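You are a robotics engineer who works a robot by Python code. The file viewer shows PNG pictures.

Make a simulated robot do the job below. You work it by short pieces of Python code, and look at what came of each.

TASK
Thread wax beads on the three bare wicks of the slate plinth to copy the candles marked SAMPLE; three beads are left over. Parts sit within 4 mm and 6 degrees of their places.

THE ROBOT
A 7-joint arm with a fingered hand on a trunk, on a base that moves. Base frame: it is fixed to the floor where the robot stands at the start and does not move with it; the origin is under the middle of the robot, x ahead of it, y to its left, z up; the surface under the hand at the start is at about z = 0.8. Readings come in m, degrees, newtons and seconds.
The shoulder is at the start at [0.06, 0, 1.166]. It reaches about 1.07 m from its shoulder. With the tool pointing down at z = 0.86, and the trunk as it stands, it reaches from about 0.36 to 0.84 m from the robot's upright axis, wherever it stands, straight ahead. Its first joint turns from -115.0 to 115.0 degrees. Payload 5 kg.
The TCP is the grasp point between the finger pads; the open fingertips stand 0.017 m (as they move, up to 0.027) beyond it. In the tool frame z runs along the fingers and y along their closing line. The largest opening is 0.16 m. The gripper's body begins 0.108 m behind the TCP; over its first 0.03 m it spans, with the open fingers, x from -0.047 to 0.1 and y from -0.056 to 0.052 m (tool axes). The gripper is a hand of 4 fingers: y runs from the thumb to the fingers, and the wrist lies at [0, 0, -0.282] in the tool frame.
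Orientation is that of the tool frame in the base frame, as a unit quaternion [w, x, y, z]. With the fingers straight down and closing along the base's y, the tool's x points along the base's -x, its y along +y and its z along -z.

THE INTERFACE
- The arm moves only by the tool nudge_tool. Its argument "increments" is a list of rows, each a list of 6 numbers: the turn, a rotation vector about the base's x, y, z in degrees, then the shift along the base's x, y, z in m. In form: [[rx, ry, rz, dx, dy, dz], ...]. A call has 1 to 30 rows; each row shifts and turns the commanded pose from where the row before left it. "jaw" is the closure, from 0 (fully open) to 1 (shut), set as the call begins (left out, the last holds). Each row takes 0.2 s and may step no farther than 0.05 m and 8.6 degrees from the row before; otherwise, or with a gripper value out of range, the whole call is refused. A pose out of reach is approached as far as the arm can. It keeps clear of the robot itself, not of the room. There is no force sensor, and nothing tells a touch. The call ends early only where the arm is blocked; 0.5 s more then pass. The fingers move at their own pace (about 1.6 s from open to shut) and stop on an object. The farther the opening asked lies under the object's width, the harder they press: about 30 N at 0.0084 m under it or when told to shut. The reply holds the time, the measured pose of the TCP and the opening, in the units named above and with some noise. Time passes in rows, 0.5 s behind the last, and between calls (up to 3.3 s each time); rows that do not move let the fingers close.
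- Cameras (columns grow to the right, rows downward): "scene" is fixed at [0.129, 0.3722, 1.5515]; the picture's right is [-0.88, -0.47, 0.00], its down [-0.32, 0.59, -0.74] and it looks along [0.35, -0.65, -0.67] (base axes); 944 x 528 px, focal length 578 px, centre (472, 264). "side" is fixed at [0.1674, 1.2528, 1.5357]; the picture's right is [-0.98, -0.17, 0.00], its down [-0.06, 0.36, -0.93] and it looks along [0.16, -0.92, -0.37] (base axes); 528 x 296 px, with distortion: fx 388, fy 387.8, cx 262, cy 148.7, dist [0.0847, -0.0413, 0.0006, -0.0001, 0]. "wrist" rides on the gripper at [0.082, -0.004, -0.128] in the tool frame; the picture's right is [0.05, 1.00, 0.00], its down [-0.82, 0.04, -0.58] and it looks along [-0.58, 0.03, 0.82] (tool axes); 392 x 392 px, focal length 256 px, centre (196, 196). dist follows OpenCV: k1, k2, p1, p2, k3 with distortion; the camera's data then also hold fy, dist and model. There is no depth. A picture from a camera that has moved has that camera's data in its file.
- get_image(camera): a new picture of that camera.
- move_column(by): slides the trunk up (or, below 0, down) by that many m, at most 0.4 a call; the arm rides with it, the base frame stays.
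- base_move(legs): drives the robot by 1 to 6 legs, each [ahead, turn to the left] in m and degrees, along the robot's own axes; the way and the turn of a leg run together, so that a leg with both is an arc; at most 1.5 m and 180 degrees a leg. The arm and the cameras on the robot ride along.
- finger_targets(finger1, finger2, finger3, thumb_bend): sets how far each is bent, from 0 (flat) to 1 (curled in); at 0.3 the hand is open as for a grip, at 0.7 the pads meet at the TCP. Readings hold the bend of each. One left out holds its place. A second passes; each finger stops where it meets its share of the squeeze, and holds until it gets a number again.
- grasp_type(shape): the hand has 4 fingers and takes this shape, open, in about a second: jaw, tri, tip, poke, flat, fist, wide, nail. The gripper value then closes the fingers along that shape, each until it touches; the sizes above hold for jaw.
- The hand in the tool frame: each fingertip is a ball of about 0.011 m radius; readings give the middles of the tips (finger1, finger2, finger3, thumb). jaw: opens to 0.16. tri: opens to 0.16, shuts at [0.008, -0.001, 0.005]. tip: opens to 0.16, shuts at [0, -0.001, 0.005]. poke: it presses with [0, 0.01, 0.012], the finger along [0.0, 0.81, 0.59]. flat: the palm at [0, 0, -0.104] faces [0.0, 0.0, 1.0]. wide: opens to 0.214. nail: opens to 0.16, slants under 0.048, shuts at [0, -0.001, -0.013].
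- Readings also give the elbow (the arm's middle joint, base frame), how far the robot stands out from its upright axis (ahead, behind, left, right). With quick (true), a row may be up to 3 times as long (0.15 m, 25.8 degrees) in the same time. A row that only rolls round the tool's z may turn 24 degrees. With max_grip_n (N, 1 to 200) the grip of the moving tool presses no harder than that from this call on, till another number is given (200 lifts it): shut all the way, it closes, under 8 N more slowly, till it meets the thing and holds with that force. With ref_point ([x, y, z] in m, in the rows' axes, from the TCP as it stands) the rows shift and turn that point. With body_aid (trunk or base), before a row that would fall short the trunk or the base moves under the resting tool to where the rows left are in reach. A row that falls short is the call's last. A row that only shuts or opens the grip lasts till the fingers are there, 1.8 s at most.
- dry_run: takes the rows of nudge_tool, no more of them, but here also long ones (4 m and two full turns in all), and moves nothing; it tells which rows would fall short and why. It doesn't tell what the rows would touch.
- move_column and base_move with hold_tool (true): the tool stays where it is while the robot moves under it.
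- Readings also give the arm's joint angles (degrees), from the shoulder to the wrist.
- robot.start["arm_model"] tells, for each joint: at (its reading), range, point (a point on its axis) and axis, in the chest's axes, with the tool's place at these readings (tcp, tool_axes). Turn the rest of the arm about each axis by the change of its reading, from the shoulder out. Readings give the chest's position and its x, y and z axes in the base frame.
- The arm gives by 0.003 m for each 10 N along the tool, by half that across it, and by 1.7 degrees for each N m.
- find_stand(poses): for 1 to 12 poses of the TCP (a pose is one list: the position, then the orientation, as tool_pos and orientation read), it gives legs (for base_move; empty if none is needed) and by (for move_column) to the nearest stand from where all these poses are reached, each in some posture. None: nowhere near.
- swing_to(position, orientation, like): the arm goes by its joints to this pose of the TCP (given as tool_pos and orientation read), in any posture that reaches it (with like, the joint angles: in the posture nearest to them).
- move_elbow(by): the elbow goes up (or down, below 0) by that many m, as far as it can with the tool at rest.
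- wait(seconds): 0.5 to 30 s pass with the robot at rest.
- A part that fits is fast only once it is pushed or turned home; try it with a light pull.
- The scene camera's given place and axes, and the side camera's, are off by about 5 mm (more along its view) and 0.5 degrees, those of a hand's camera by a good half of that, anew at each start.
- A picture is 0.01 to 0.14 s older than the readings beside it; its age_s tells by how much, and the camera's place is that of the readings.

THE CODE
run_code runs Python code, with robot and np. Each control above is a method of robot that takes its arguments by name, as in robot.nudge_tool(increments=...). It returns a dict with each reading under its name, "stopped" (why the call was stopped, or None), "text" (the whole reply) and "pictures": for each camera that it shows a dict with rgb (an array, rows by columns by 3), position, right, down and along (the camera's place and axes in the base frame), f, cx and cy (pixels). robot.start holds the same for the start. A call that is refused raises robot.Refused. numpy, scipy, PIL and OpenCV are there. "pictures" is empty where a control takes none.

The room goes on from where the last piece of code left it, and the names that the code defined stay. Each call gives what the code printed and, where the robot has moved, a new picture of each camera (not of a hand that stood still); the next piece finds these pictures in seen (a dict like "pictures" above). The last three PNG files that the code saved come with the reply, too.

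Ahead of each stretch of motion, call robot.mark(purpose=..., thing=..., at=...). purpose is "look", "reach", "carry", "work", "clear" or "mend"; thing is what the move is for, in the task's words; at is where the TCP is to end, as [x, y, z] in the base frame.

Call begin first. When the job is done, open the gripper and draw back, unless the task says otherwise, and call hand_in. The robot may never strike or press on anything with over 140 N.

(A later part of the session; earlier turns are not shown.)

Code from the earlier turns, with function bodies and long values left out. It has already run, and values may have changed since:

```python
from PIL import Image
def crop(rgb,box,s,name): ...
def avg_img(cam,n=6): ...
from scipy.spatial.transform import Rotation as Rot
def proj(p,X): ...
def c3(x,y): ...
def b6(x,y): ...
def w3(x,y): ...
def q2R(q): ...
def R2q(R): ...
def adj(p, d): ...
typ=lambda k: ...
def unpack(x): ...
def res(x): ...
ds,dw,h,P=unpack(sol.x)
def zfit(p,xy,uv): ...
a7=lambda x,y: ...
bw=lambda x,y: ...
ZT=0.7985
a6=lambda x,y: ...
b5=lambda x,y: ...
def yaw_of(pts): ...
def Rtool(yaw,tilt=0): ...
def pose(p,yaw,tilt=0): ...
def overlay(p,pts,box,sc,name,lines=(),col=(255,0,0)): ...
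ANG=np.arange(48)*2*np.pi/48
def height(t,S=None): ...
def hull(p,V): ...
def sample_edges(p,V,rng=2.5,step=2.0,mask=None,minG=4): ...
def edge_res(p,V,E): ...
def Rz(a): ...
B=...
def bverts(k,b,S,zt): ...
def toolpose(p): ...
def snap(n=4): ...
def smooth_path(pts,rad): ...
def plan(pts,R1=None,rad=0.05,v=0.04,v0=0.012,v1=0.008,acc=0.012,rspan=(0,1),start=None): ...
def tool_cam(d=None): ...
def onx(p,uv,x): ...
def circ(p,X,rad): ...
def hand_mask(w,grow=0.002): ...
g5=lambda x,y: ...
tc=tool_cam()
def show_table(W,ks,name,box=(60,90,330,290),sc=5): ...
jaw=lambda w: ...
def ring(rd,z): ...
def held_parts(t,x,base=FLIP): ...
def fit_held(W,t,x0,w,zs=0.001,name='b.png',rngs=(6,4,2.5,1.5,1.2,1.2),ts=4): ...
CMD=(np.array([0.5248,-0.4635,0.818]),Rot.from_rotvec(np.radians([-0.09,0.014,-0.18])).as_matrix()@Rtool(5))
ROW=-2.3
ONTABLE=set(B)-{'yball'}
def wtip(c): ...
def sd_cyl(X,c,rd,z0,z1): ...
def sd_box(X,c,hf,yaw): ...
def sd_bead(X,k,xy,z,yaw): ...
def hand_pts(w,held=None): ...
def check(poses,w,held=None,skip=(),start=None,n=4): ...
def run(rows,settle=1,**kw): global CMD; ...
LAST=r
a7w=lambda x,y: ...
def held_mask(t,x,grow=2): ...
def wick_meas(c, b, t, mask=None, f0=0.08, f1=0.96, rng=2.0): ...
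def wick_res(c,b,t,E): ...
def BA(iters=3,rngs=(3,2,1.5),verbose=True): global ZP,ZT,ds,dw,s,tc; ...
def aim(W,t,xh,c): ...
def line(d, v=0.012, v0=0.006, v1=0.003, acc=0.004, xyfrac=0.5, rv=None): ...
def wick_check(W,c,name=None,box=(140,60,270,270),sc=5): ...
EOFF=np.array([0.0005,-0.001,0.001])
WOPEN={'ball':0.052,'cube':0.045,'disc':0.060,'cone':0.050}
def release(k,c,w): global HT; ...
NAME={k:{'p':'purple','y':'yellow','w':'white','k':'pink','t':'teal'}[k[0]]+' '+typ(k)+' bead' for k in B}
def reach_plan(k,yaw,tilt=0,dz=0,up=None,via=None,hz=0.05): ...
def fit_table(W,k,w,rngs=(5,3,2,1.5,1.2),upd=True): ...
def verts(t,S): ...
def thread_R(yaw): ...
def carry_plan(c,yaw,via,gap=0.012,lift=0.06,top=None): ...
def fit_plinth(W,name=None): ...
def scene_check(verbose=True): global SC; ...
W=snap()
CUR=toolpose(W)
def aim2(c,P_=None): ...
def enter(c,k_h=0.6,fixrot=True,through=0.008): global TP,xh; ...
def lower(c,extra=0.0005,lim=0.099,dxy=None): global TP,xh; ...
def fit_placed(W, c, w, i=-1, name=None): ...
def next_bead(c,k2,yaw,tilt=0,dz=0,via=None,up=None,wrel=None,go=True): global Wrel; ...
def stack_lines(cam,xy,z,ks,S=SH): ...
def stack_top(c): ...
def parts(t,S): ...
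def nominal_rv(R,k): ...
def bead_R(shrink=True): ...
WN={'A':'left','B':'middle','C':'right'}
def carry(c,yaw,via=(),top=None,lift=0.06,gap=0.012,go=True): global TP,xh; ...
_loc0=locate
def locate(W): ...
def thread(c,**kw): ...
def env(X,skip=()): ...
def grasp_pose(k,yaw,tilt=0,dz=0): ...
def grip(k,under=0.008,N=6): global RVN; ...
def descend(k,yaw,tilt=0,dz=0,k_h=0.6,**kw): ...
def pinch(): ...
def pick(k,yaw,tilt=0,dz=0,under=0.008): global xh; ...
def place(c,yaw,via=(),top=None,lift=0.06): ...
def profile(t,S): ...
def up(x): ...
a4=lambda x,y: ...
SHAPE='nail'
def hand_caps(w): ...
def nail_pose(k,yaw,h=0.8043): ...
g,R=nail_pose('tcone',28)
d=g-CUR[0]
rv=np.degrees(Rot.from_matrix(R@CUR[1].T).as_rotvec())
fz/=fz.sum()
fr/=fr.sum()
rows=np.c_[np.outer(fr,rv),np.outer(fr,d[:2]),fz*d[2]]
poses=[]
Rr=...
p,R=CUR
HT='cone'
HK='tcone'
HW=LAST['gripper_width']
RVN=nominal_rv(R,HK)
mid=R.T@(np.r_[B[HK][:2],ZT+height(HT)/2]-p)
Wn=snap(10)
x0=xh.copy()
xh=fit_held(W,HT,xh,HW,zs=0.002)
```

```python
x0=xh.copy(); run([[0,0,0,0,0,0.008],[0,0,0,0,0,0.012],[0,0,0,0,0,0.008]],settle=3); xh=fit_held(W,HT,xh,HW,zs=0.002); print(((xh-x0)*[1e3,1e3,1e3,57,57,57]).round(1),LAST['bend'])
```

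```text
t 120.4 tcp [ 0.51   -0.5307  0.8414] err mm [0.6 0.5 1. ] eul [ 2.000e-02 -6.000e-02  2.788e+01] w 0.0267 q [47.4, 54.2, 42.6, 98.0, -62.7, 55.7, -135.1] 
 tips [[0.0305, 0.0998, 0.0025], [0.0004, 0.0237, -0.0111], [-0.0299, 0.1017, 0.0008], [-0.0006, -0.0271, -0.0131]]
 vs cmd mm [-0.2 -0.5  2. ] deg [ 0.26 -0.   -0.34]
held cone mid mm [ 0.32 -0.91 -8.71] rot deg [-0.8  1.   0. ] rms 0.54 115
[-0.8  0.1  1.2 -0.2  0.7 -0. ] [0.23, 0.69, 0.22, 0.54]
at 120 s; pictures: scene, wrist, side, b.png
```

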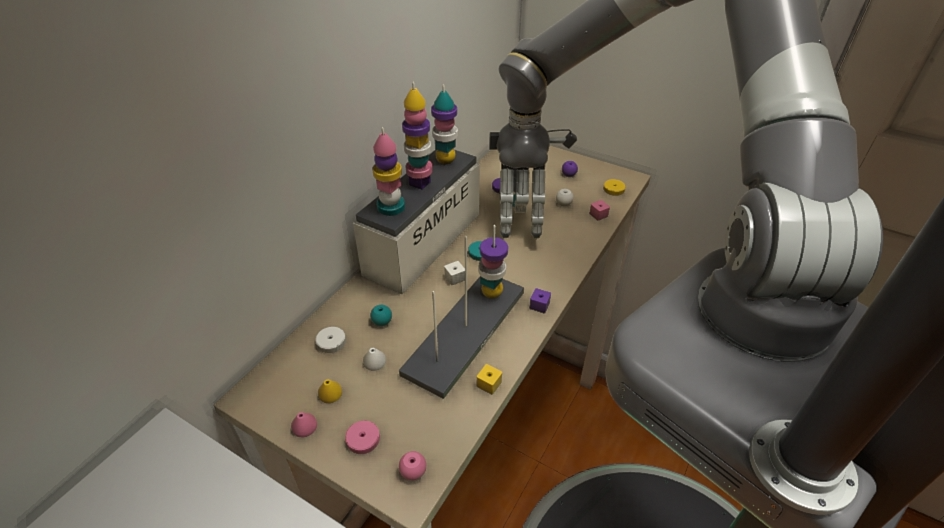

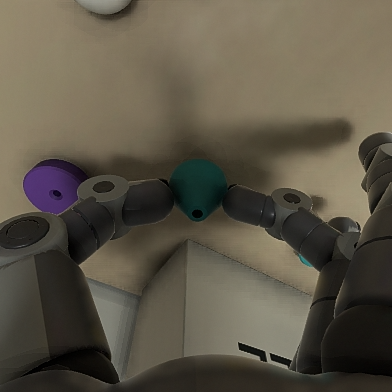

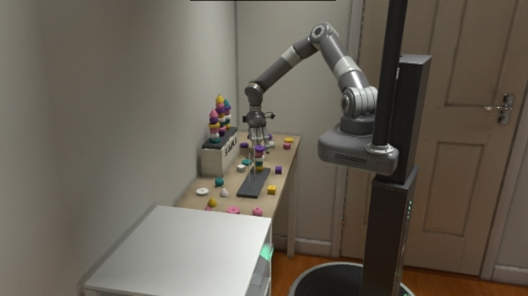

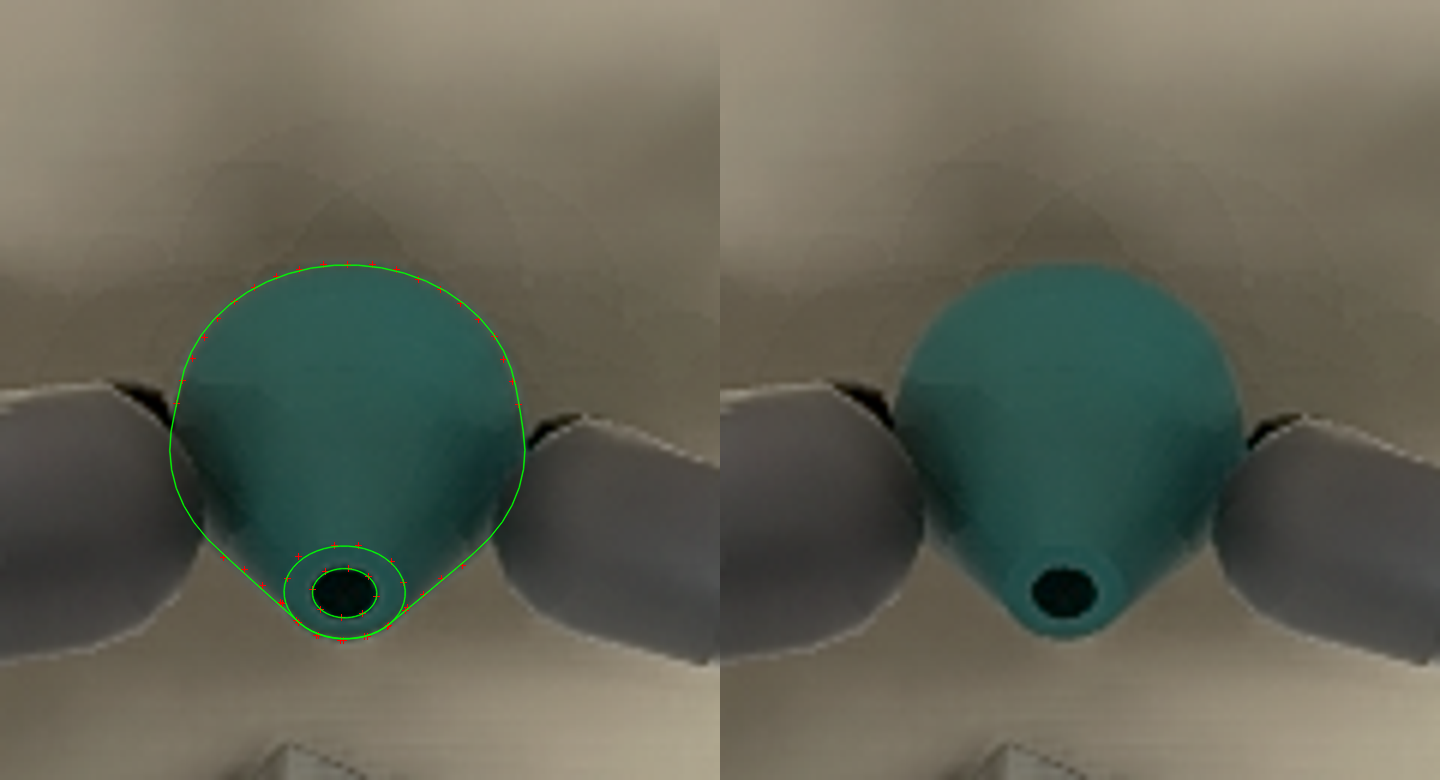

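```python
_fh0=fit_held; ZANCH=None
def fit_held(W,t,x0,w,zs=0.001,**kw):
    x0=np.array(x0,float)
    if ZANCH is not None:
        d=x0[:3]-tc['position']; x0[:3]=tc['position']+d*(ZANCH-tc['position'][2])/d[2]
    return _fh0(W,t,x0,w,zs=zs,**kw)
_hc1=hand_caps
def hand_caps(w):
    C=_hc1(w)
    if SHAPE=='nail':
        for x in(0.03,-0.03):
            t=(x,0.100,0.002); a=(x,0.092,-0.028); b=(x,0.072,-0.06); c=(x,0.045,-0.105); C+=[(t,a,0.012),(a,b,0.014),(b,c,0.0145)]
    return C
_hp0=hand_pts
def hand_pts(w,held=None):
    if held and typ(held)=='cone': return np.vstack([_hp0(w),[[.011*np.cos(a),.011*np.sin(a),-0.002,0.007] for a in ANG[::6]]])
    return _hp0(w,held)
ZANCH=-0.0098; xh=fit_held(W,HT,xh,HW,zs=0.0006)
for yaw in(35,45,55):
    R=Rtool(yaw); g=np.r_[wtip('C')[:2],0.935]; check([(g,R)],0.045,start=(g+[0,0,.05],R),skip=['C:pdisc1','wickC'])
carry('C',48,via=[[0.49,-0.47,1.02]],top=1.025,lift=0.05)
```

```text
held cone mid mm [ 0.45 -0.93 -8.92] rot deg [-0.8  0.8  0. ] rms 0.58 116
clear mm: [('wickB', 7, 1), ('C:kball1', 23, 1), ('C:wdisc1', 48, 1), ('C:tcube', 61, 1)] of 1 rows
clear mm: [('wickB', 18, 1), ('C:kball1', 23, 1), ('C:wdisc1', 48, 1), ('C:tcube', 61, 1)] of 1 rows
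clear mm: [('C:kball1', 23, 1), ('wickB', 29, 1), ('C:wdisc1', 48, 1), ('C:tcube', 62, 1)] of 1 rows
clear mm: [('wickC', 13, 15), ('tdisc', 26, 1), ('wickB', 34, 15), ('box', 35, 1)] of 15 rows
t 123.9 tcp [ 0.4446 -0.2835  0.9893] err mm [-0.4  0.1 -0.4] eul [-1.00e-02  6.00e-02  4.79e+01] w 0.0266 q [53.2, 24.9, 68.7, 127.2, -46.8, 56.0, -136.6] 
 tips [[0.0305, 0.0998, 0.0025], [0.0004, 0.0237, -0.0111], [-0.0299, 0.1017, 0.0008], [-0.0006, -0.0271, -0.0131]]
 vs cmd mm [-0.6 -0.4  1.6] deg [-0.06  0.05 -0.1 ]
held cone mid mm [ 0.99 -0.96 -9.9 ] rot deg [-1.  -0.1  0. ] rms 0.33 113
cam fix deg [-0.09 -0.06 -0.04] mm [ 0.4 -1.1 -0.3] | res {'plinth': 0.27, 'tball': 0.19, 'pcube': 0.31, 'ycube': 0.27, 'kcone': 0.23, 'tdisc': 0.14, 'wcone': 0.37, 'wcube': 0.71, 'kdisc': 0.24, 'wdisc2': 0.45, 'ycone': 0.13} {'A': 0.12, 'B': -0.1}
 true tcp minus reported mm [-0.8 -0.5 -0.3]
AIM bottom-tip mm [-1.7 -0.3 13.4] mid [-1.8 -0.3] lean [-0.2  0. ] yaw-row 
moved in hand mm [ 0.5 -0.  -1. ] deg [-0.1 -0.9  0. ]
at 124 s; pictures: scene, wrist, side, b.png
```

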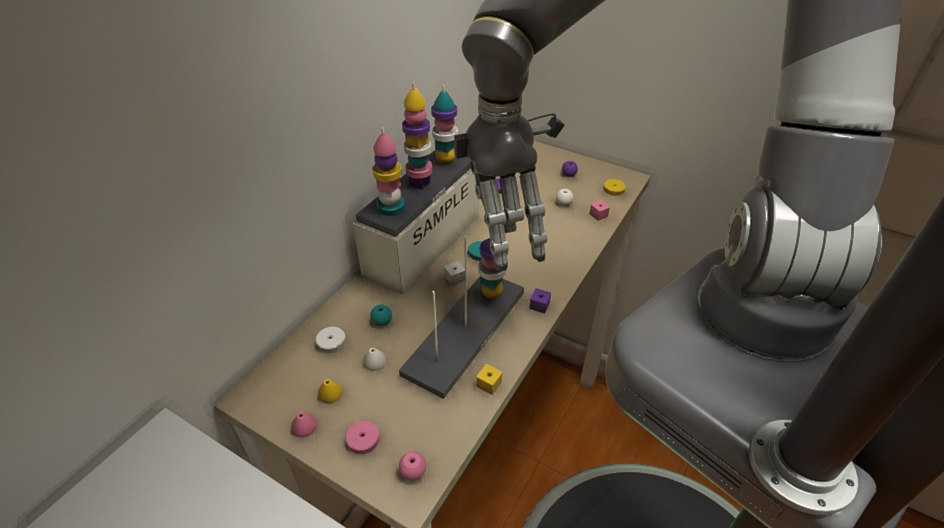

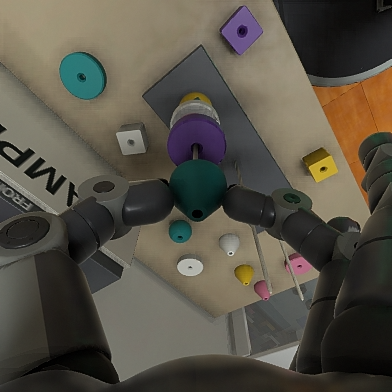

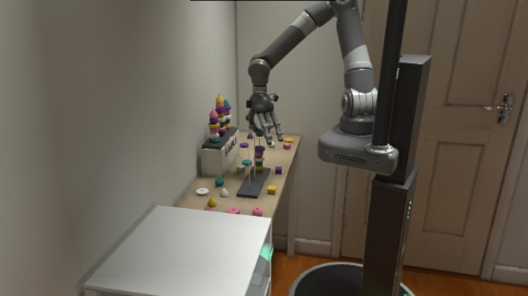

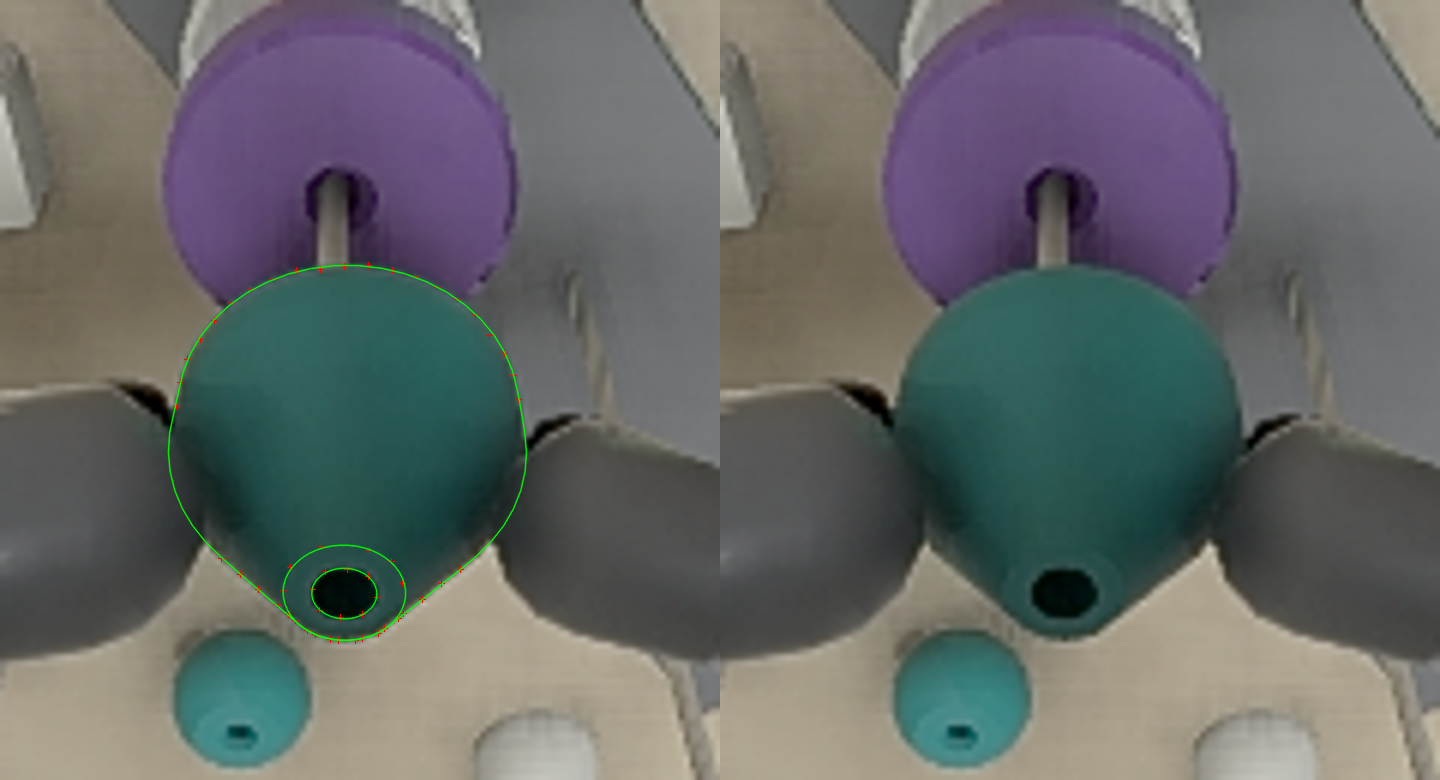

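```python
def locate(W):
    p,R=_loc0(W); p0,R0=toolpose(W); d=R0.T@(p-p0); return p0+R0@(d*[0.5,1,0.5]),R
TP=locate(W)
def enter_seat(c,k_h=0.3):
    enter(c,k_h=k_h,through=wtip(c)[2]-stack_top(c)-height(HT)-0.0003); bot,mid,ax,Rb=aim2(c); print('gap to stack mm',round((bot[2]-stack_top(c))*1e3,1))
enter_seat('C')
```

```text
cam fix deg [-0.09 -0.06 -0.04] mm [ 0.4 -1.1 -0.3] | res {'plinth': 0.27, 'tball': 0.19, 'pcube': 0.31, 'ycube': 0.27, 'kcone': 0.23, 'tdisc': 0.14, 'wcone': 0.37, 'wcube': 0.71, 'kdisc': 0.24, 'wdisc2': 0.45, 'ycone': 0.13} {'A': 0.12, 'B': -0.1}
 true tcp minus reported mm [-0.8 -0.5 -0.3]
AIM bottom-tip mm [-1.8  0.  13.4] mid [-1.9  0. ] lean [-0.2  0. ] yaw-row 
corr mm [1.5 0.2] rot [ 0.  0. -0.]
t 126.3 tcp [ 0.4456 -0.2841  0.9352] err mm [-0.5 -0.8 -0.1] eul [1.000e-02 3.000e-02 4.785e+01] w 0.0267 q [45.1, 30.6, 59.5, 128.6, -53.6, 49.4, -127.9] 
 tips [[0.0305, 0.0998, 0.0025], [0.0004, 0.0237, -0.0111], [-0.0299, 0.1017, 0.0008], [0.0001, -0.0254, -0.0137]]
 vs cmd mm [-1.  -1.1  1.4] deg [-0.02  0.04 -0.15]
held cone mid mm [ 0.82 -0.89 -9.92] rot deg [-0.3  0.4  0. ] rms 0.44 108
cam fix deg [-0.11  0.01 -0.05] mm [-1.1 -1.1 -1.2] | res {'plinth': 0.42, 'tball': 0.21, 'pcube': 0.36, 'ycube': 0.25, 'kcone': 0.25, 'tdisc': 0.11, 'wcone': 0.48, 'wcube': 0.81, 'kdisc': 0.19, 'wdisc2': 0.31, 'ycone': 0.18} {'A': -0.02, 'B': -0.05}
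 true tcp minus reported mm [-0.1 -1.7  0.5]
AIM bottom-tip mm [  0.1  -1.4 -40.4] mid [ 0.  -1.4] lean [-0.2 -0.1] yaw-row 
moved in hand mm [-0.2  0.1 -0. ] deg [ 0.6  0.5 -0. ]
AIM bottom-tip mm [  0.1  -1.4 -40.4] mid [ 0.  -1.4] lean [-0.2 -0.1] yaw-row 
gap to stack mm 0.6
at 126 s; pictures: scene, wrist, side, b.png
```

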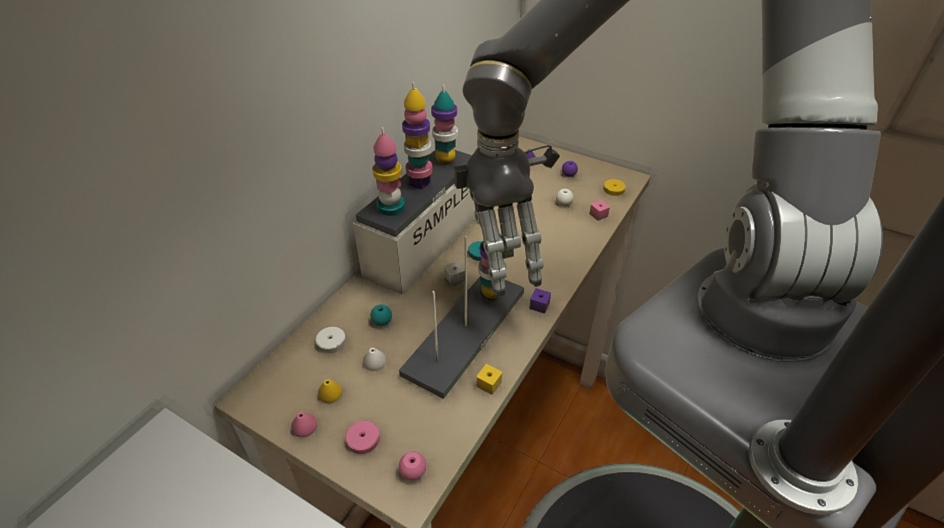

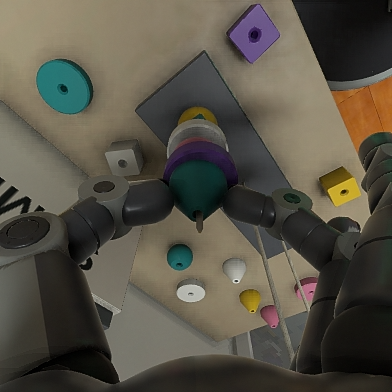

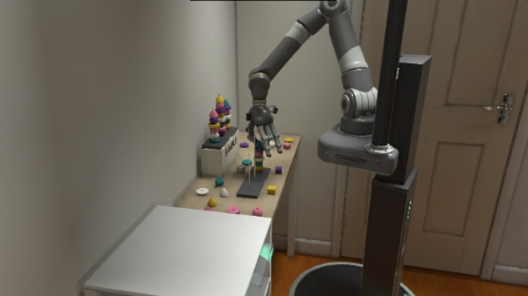

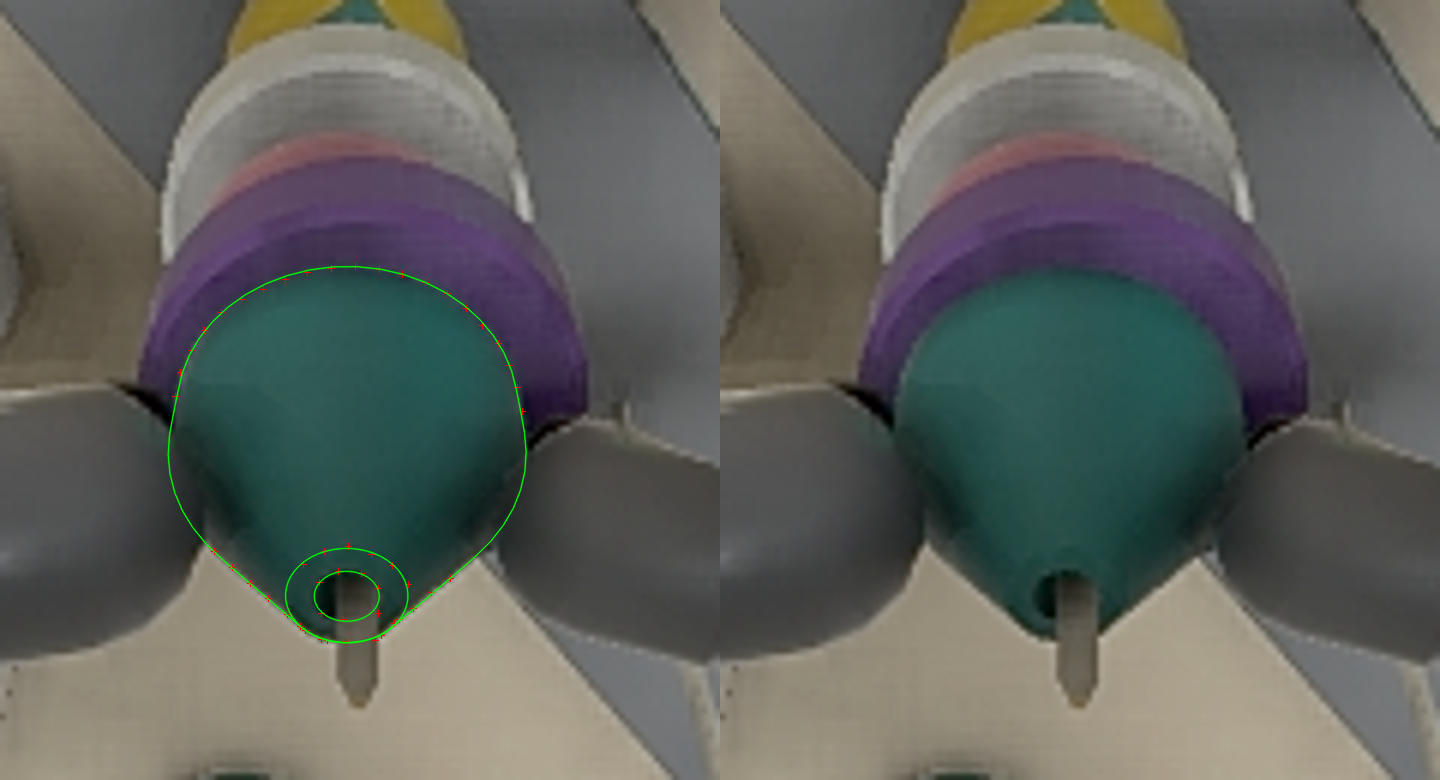

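```python
release('tcone','C',0.044); ZANCH=None; fit_placed(W,'C',0.044,name='a.png')
g,Rg=grasp_pose('tdisc',ROW); p0=CMD[0]; mid=np.array([0.512,-0.385,1.03])
rows,poses=plan([np.r_[p0[:2],1.04],mid],Rg,rad=0.04,v=0.035,v0=0.008,v1=0.01,acc=0.008,start=CMD,rspan=(0.45,1))
m=check(poses,0.046,skip=['C:tcone','C:pdisc1'])
```

```text
vs cmd mm [-0.9 -1.1  1.3] deg [-0.03  0.01 -0.13]
placed tcone off mm,deg [-0.6 -0.3  4.3  0. ] rms 0.49
clear mm: [('wickB', 17, 11), ('wickC', 20, 1), ('C:kball1', 24, 1), ('C:wdisc1', 48, 1)] of 18 rows
at 128 s; pictures: scene, wrist, side, a.png
```

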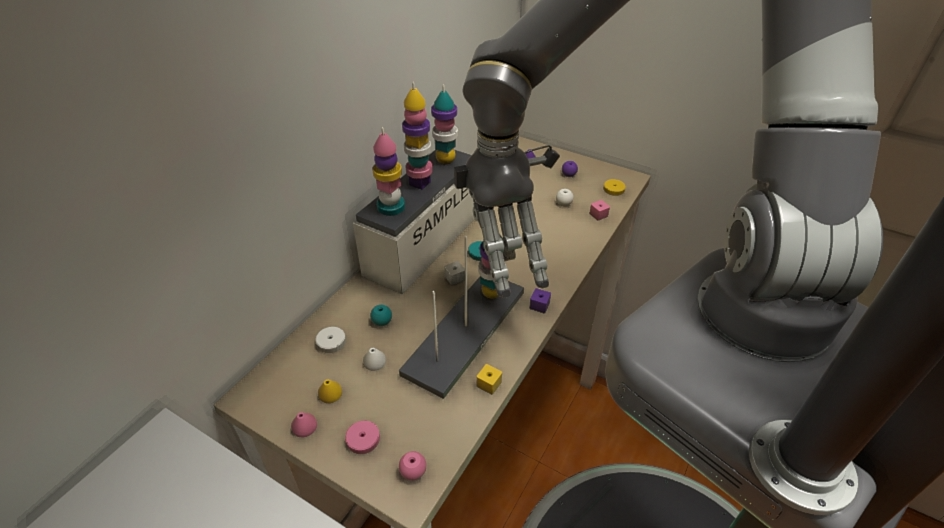

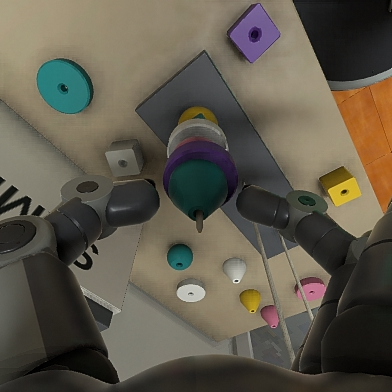

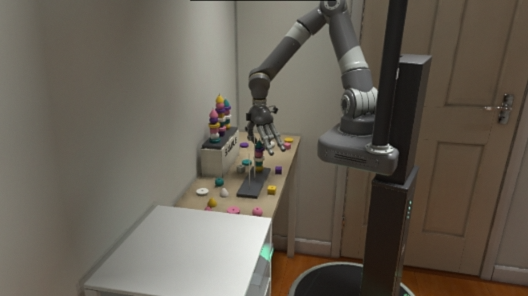

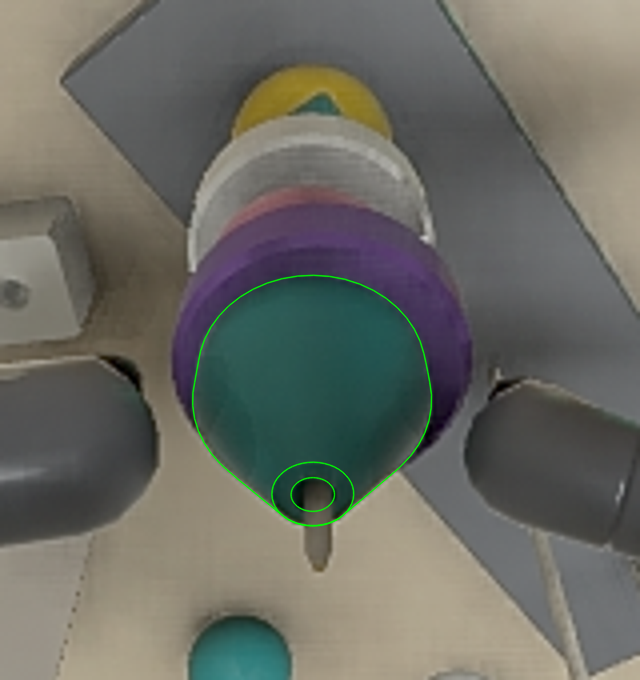

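```python
rows,poses=plan([np.r_[p0[:2],1.045],mid],Rg,rad=0.04,v=0.035,v0=0.008,v1=0.012,acc=0.009,start=CMD,rspan=(0.3,1))
m=check(poses,0.046,skip=['C:tcone','C:pdisc1'])
assert m>0.006
robot.mark(purpose='reach',thing=NAME['tdisc'],at=[float(v) for v in g])
run(rows,settle=0); r=robot.grasp_type(shape='jaw'); SHAPE='jaw'; print(r['fingertips'])
def approach(k,yaw,tilt=0,dz=0,via=(),wopen=0.16):
    g,Rg=grasp_pose(k,yaw,tilt,dz); hv=g+[0,0,0.05]-EOFF; w2=WOPEN[typ(k)]
    rows,poses=plan(list(via)+[hv],Rg,rad=0.06,v=0.03,v0=0.008,v1=0.006,acc=0.008,start=CMD)
    m=min(check(poses[:4],wopen),check(poses,w2),check([(g,Rg)],w2,start=poses[-1],skip=[k]))
    if m<0.003: print('NOT MOVING'); return False
    run(rows,jaw=jaw(w2)); fit_table(W,k,w2); return True
if approach('tdisc',ROW): pick('tdisc',ROW,under=0.007)
```

```text
clear mm: [('wickB', 14, 8), ('wickC', 20, 1), ('C:kball1', 24, 1), ('C:wdisc1', 48, 1)] of 14 rows
t 131.4 tcp [ 0.5136 -0.3857  1.0311] err mm [ 2.5  0.4 -0.2] eul [ 0.13  0.34 -2.15] w 0.042 q [45.2, 28.0, 52.8, 107.8, -44.8, 67.6, -107.1] 
 tips [[0.0303, 0.1217, -0.0123], [-0.0002, 0.032, -0.0114], [-0.0299, 0.1246, -0.0146], [0.0003, -0.0343, -0.0138]]
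 vs cmd mm [ 1.6 -0.7  1.1] deg [0.14 0.33 0.15]
[[0.0296, 0.0889, 0.008], [0.0005, 0.0862, 0.0078], [-0.03, 0.0903, 0.006], [-0.0001, -0.0899, 0.0058]]
clear mm: [('C:tcone', 20, 4), ('C:pdisc1', 24, 4), ('wickC', 27, 4), ('box', 30, 4)] of 4 rows
clear mm: [('box', 15, 9), ('C:pdisc1', 22, 8), ('C:tcone', 27, 7), ('C:wdisc1', 30, 9)] of 9 rows
clear mm: [('plinth', 3, 1), ('wcube', 6, 1), ('box', 14, 1), ('C:pdisc1', 23, 1)] of 1 rows
t 134.8 tcp [ 0.5227 -0.3898  0.8679] err mm [-2.8 -1.6 -0.1] eul [-0.11 -0.13 -2.23] w 0.06 q [35.3, 43.9, 40.9, 110.3, -55.5, 49.0, -89.5] 
 tips [[0.0306, 0.0387, 0.006], [0.0001, 0.0401, 0.0067], [-0.0307, 0.0389, 0.0055], [-0.0008, -0.044, 0.0043]]
 vs cmd mm [-1.2 -2.3  1.1] deg [-0.12 -0.13  0.07]
tdisc shift [-1.  -1.6 -0. ] -> [ 0.523  -0.3903  0.    ] rms 0.73
t 136.4 tcp [ 0.5245 -0.3895  0.818 ] err mm [2.3 1.3 0.3] eul [ 0.04 -0.02 -2.25] w 0.0597 q [32.2, 49.0, 36.5, 109.4, -58.4, 43.8, -85.0] 
 tips [[0.0298, 0.0395, 0.0061], [0.0005, 0.0401, 0.0054], [-0.0312, 0.0402, 0.0061], [-0.0002, -0.0428, 0.0033]]
 vs cmd mm [ 1.2 -1.   1.4] deg [-0.08 -0.15  0.12]
tdisc shift [ 2.5  1.8 -0. ] -> [ 0.5255 -0.3885 -0.    ] rms 0.72
lowest tips over table mm [0.6, 1.4, 0.7, 1.4]
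grip point in tool mm [-0.9  1.1  6. ]
t 137.7 tcp [ 0.5244 -0.3897  0.8181] err mm [-0.1 -0.2  0.1] eul [ 0.   -0.07 -2.26] w 0.0421 q [32.2, 49.0, 36.4, 109.4, -58.5, 43.8, -85.0] 
 tips [[0.0297, 0.0294, 0.0057], [0.0003, 0.0334, 0.0071], [-0.0305, 0.0299, 0.0052], [0.0014, -0.0338, 0.0033]]
 vs cmd mm [ 1.1 -1.2  1.4] deg [-0.12 -0.2   0.11]
held disc mid mm [-0.85  1.44 11.41] rot deg [-0.5  0.4 -0. ] rms 0.74 204
before closing mm [-1.   0.5 11.2] [ 0.   0.1 -0. ]
pinch 44.2
at 138 s; pictures: scene, wrist, side, b.png
```

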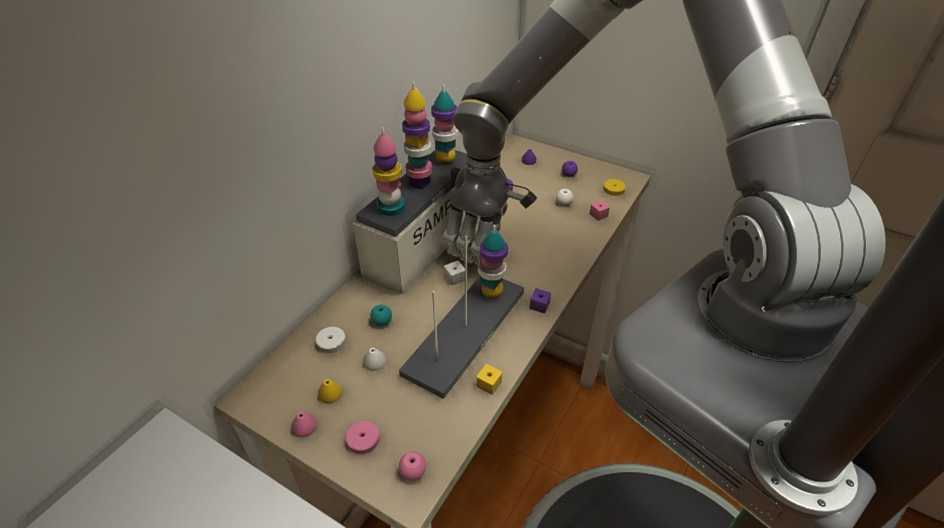

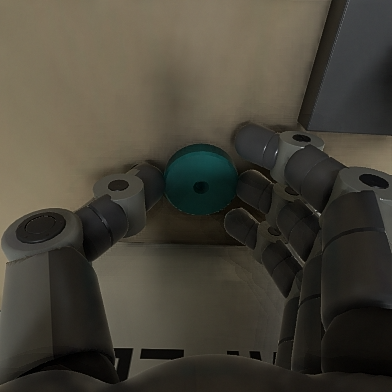

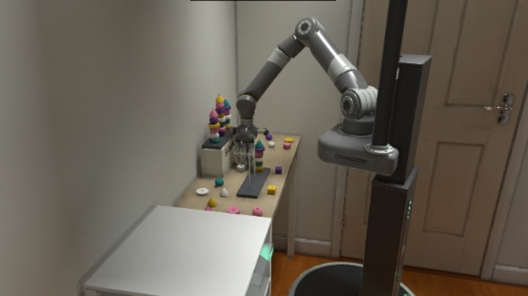

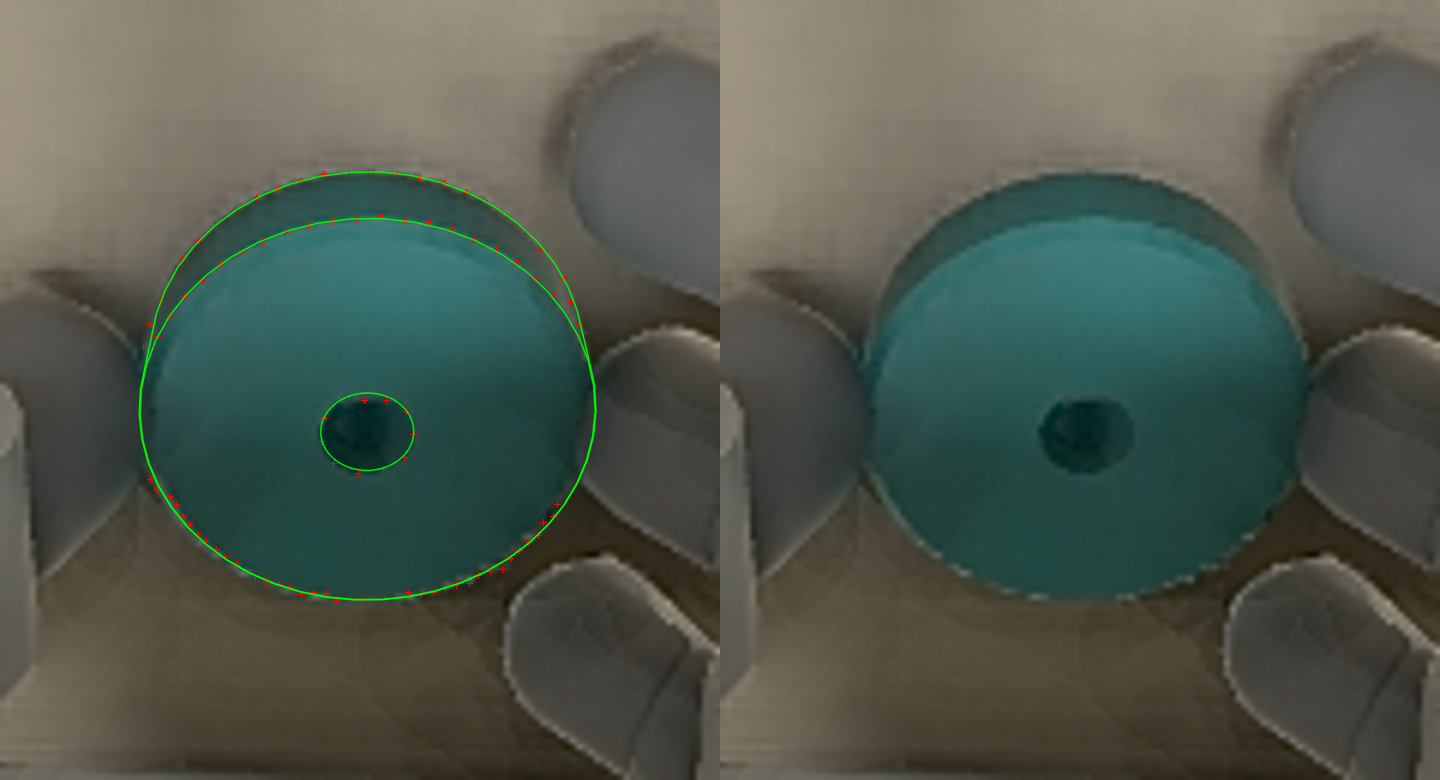

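```python
def lift_ok(c):
    global xh,ZANCH
    robot.mark(purpose='carry',thing=NAME[HK]+' to the %s wick'%WN[c],at=[float(wtip(c)[0]),float(wtip(c)[1]),float(max(stack_top(c)+height(HT)/2+xh[2],wtip(c)[2]-0.099))])
    ZANCH=None; x0=xh.copy(); u0=proj(tc,xh[:3]); run([[0,0,0,0,0,0.003],[0,0,0,0,0,0.006]],settle=0,quiet=True); xh=fit_held(W,HT,xh,HW,zs=0.001)
    du=proj(tc,xh[:3])-u0; print('lift check: image shift px',du.round(1),'z',round((xh-x0)[2]*1e3,1))
    ZANCH=x0[2]-du[1]/0.85*1e-3+0.0003
    return abs(du[1])<2.2
if lift_ok('A'): carry('A',-22,via=[[0.522,-0.36,1.045],[0.50,-0.16,1.055]],top=1.04,lift=0.09)
```

```text
vs cmd mm [ 0.3 -2.1  1. ] deg [-0.12 -0.31  0.07]
held disc mid mm [-0.84  1.36 11.87] rot deg [ 0.5  0.8 -0. ] rms 0.68 206
lift check: image shift px [-0.1 -0.4] z 0.5
clear mm: [('plinth', 12, 1), ('wickA', 14, 18), ('box', 15, 1), ('wcube', 18, 1)] of 18 rows
t 142.7 tcp [ 0.4512 -0.1109  1.0025] err mm [-0.9  1.9  0.6] eul [  0.07   0.   -21.92] w 0.0406 q [20.6, 17.4, 57.8, 125.8, -34.8, 54.2, -51.9] 
 tips [[0.0301, 0.0284, 0.0051], [0.0001, 0.0335, 0.0074], [-0.0306, 0.0298, 0.0069], [0.0005, -0.0347, 0.0035]]
 vs cmd mm [-0.7 -0.3  1.6] deg [0.09 0.04 0.08]
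held disc mid mm [-1.09  0.46 12.22] rot deg [ 0.2  0.2 -0. ] rms 0.39 205
cam fix deg [ 0.26 -0.03  0.14] mm [-0.6  3.1  0. ] | res {'plinth': 0.57, 'pcube': 0.26, 'ycube': 0.27, 'kcone': 0.3, 'kdisc': 0.28} {'A': -0.18, 'B': 0.01}
 true tcp minus reported mm [ 1.6 -1.3  1.4]
AIM bottom-tip mm [-0.7 -1.1 12.9] mid [-0.6 -1.1] lean [ 0.3 -0.2] yaw-row 
moved in hand mm [-0.2 -0.9  0.4] deg [-0.3 -0.6 -0. ]
at 143 s; pictures: scene, wrist, side, b.png
```

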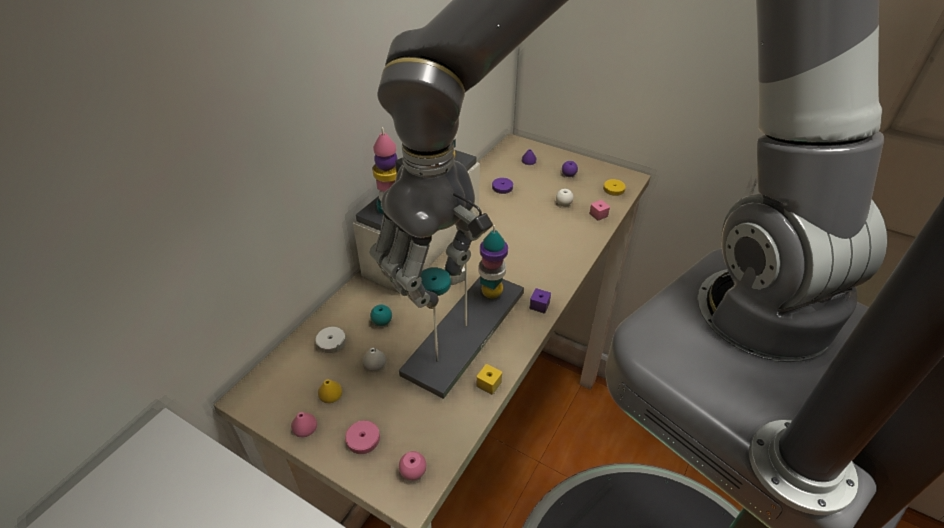

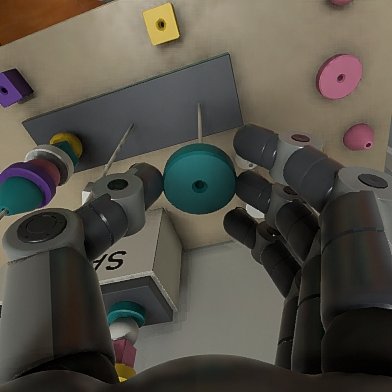

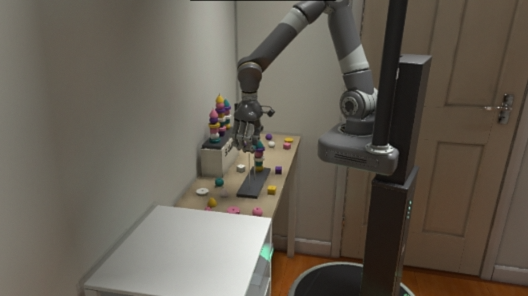

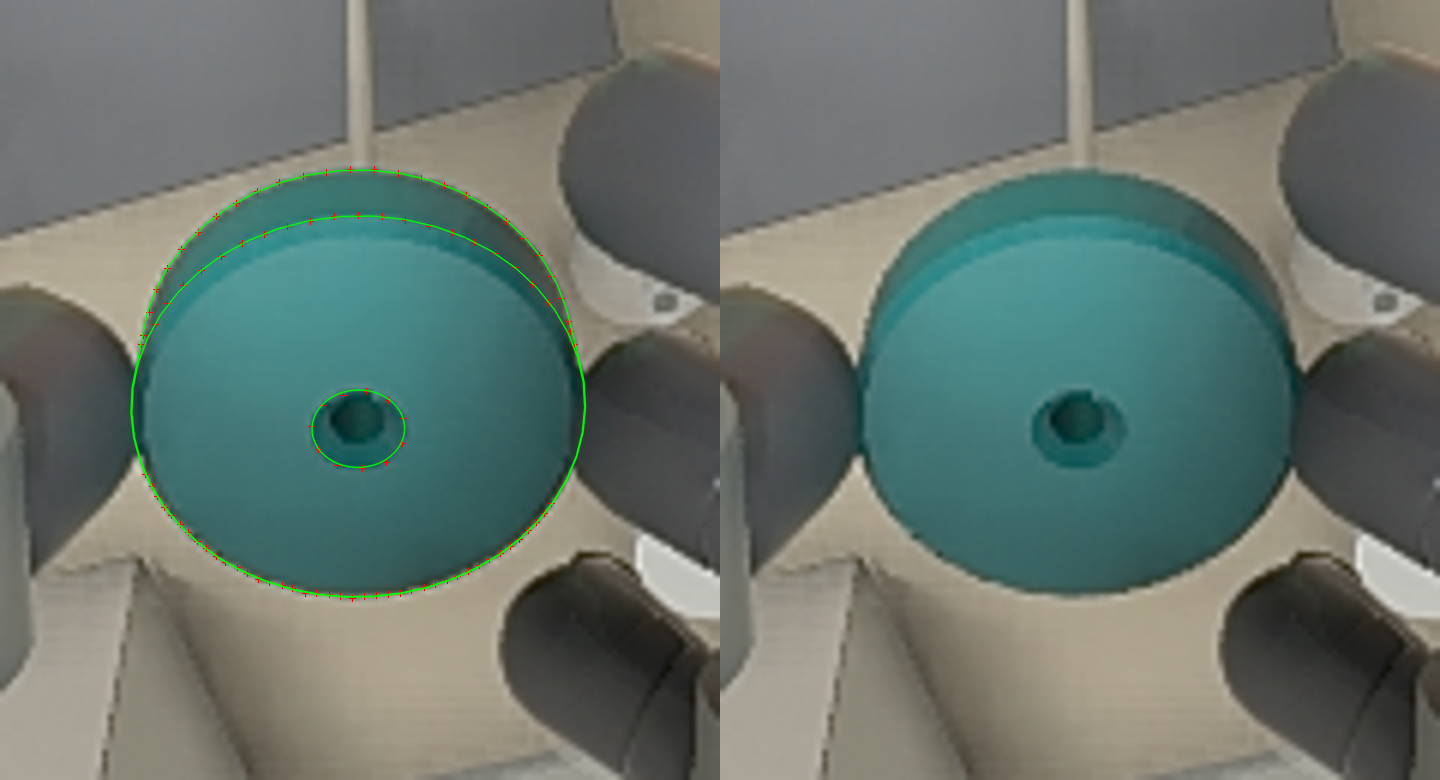

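```python
def scene_aim(c,name='a.png'):
    SC=avg_img('scene',6); cam=adj(SC,ds); p,R=TP; VV,_=held_parts(HT,xh); L=[]
    for V in VV.values(): hv,uv=hull(cam,V@R.T+p); L.append(uv[hv])
    m=proj(cam,wtip(c)).astype(int); box=(m[0]-28,m[1]-35,m[0]+28,m[1]+30); SC['rgb']=(255*(SC['rgb']/255.)**0.7).astype(np.uint8)
    pts=[proj(cam,wtip(c)-[0,0,z]) for z in(0,.01,.02,.03)]
    Image.fromarray(np.hstack([overlay(SC,pts,box,13,None,L),overlay(SC,[],box,13,None)])).save(name)
scene_aim('A')
g_=np.r_[CMD[0][:2],0.872]; check([(g_,CMD[1])],0.056,skip=['wickA'])
```

```text
clear mm: [('wickB', 11, 1), ('plinth', 39, 1), ('wcone', 47, 1), ('ycube', 59, 1)] of 1 rows
at 143 s; pictures: a.png
```

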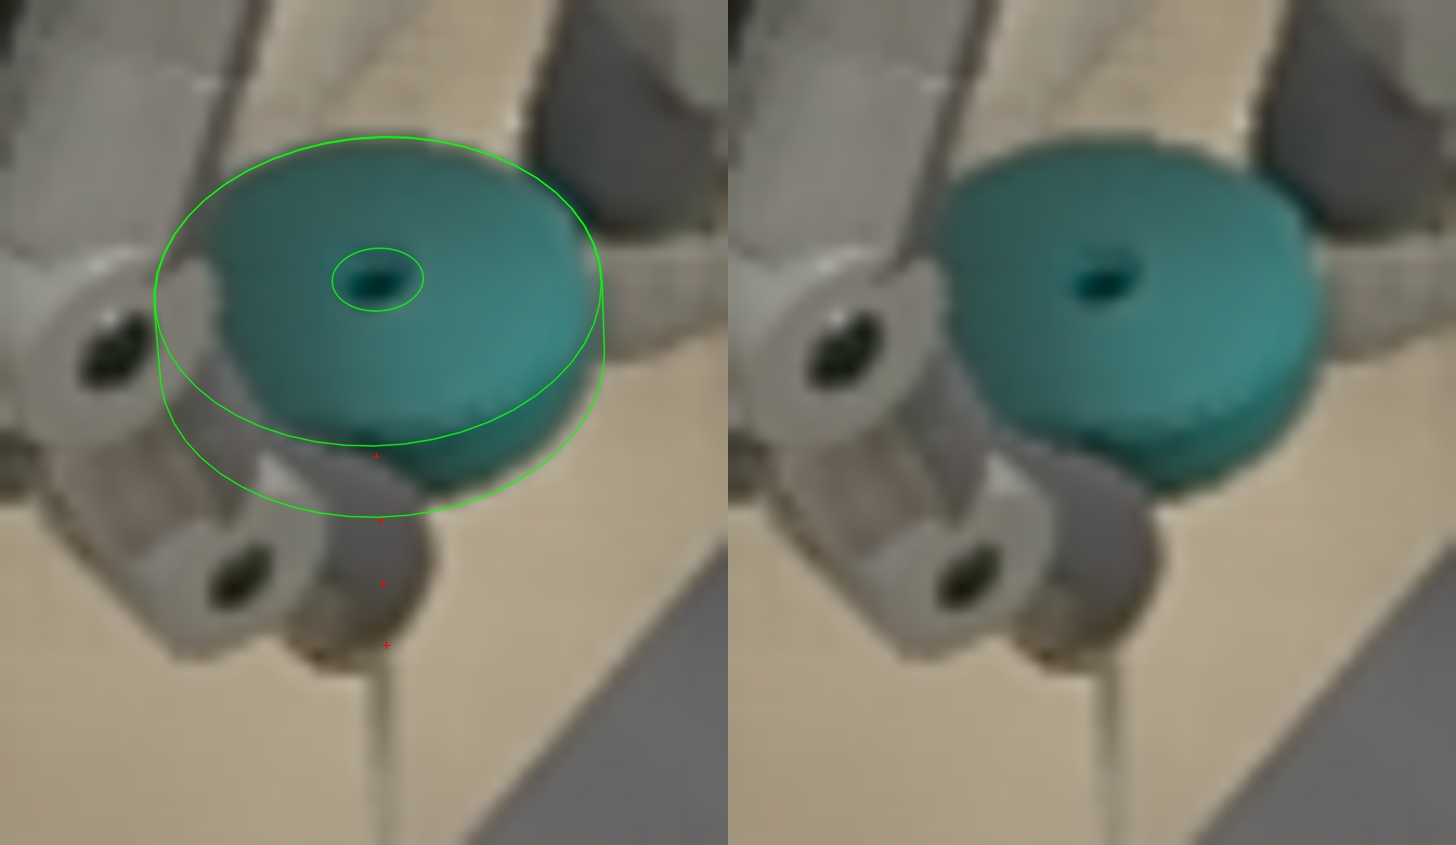

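```python
thread('A',k_h=0.5)
```

```text
AIM bottom-tip mm [-0.7 -1.1 12.9] mid [-0.6 -1.1] lean [ 0.3 -0.2] yaw-row 
corr mm [-0.   1.5] rot [-0. -0.  0.]
t 144.5 tcp [ 0.4519 -0.111   0.9676] err mm [ 0.7 -1.6 -0.8] eul [  0.04  -0.09 -21.97] w 0.0406 q [17.1, 22.1, 54.8, 127.2, -40.0, 49.8, -44.9] 
 tips [[0.0301, 0.0284, 0.0051], [0.0001, 0.0335, 0.0074], [-0.0306, 0.0298, 0.0069], [0.0005, -0.0347, 0.0035]]
 vs cmd mm [ 0.  -1.9  0.8] deg [ 0.02 -0.03  0.03]
held disc mid mm [-1.09  0.47 12.23] rot deg [ 0.2  0.  -0. ] rms 0.41 205
cam fix deg [0.34 0.08 0.03] mm [-0.6  3.  -2. ] | res {'plinth': 0.24, 'tball': 0.43, 'pcube': 0.27, 'ycube': 0.17, 'kcone': 0.21, 'kdisc': 0.17} {'A': -0.2, 'B': 0.03}
 true tcp minus reported mm [ 0.4 -0.5  2.8]
AIM bottom-tip mm [ -0.6  -0.6 -21.3] mid [-0.5 -0.6] lean [ 0.3 -0.2] yaw-row 
moved in hand mm [-0.  0.  0.] deg [-0.  -0.1 -0. ]
AIM bottom-tip mm [ -0.6  -0.6 -21.3] mid [-0.5 -0.6] lean [ 0.3 -0.2] yaw-row 
down mm -95.9 left to slide 37.2
t 146.6 tcp [ 0.4532 -0.1113  0.8714] err mm [ 0.9 -0.7 -0.3] eul [  0.07  -0.07 -21.92] w 0.0406 q [4.6, 33.4, 40.6, 128.5, -52.1, 37.1, -28.7] 
 tips [[0.0301, 0.0284, 0.0051], [0.0001, 0.0335, 0.0074], [-0.0306, 0.0298, 0.0069], [0.0005, -0.0347, 0.0035]]
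 vs cmd mm [ 0.9 -2.6  0.5] deg [ 0.05 -0.03  0.08]
held disc mid mm [-0.88  0.45 11.9 ] rot deg [-0.1  0.4 -0. ] rms 0.39 204
cam fix deg [ 0.05  0.17 -0.07] mm [-1.   0.9 -1.7] | res {'plinth': 0.15, 'tball': 0.39, 'ycube': 0.19, 'kdisc': 0.37} {'A': -0.0}
 true tcp minus reported mm [-0.5 -0.4  1.8]
AIM bottom-tip mm [ 1.000e-01 -1.000e+00 -1.176e+02] mid [ 0.1 -1. ] lean [-0.  -0.2] yaw-row 
gap to stack mm 37.9 moved in hand mm [ 0.2 -0.  -0.3] deg [-0.2  0.3  0. ]
at 147 s; pictures: scene, wrist, side, a.png, b.png
```

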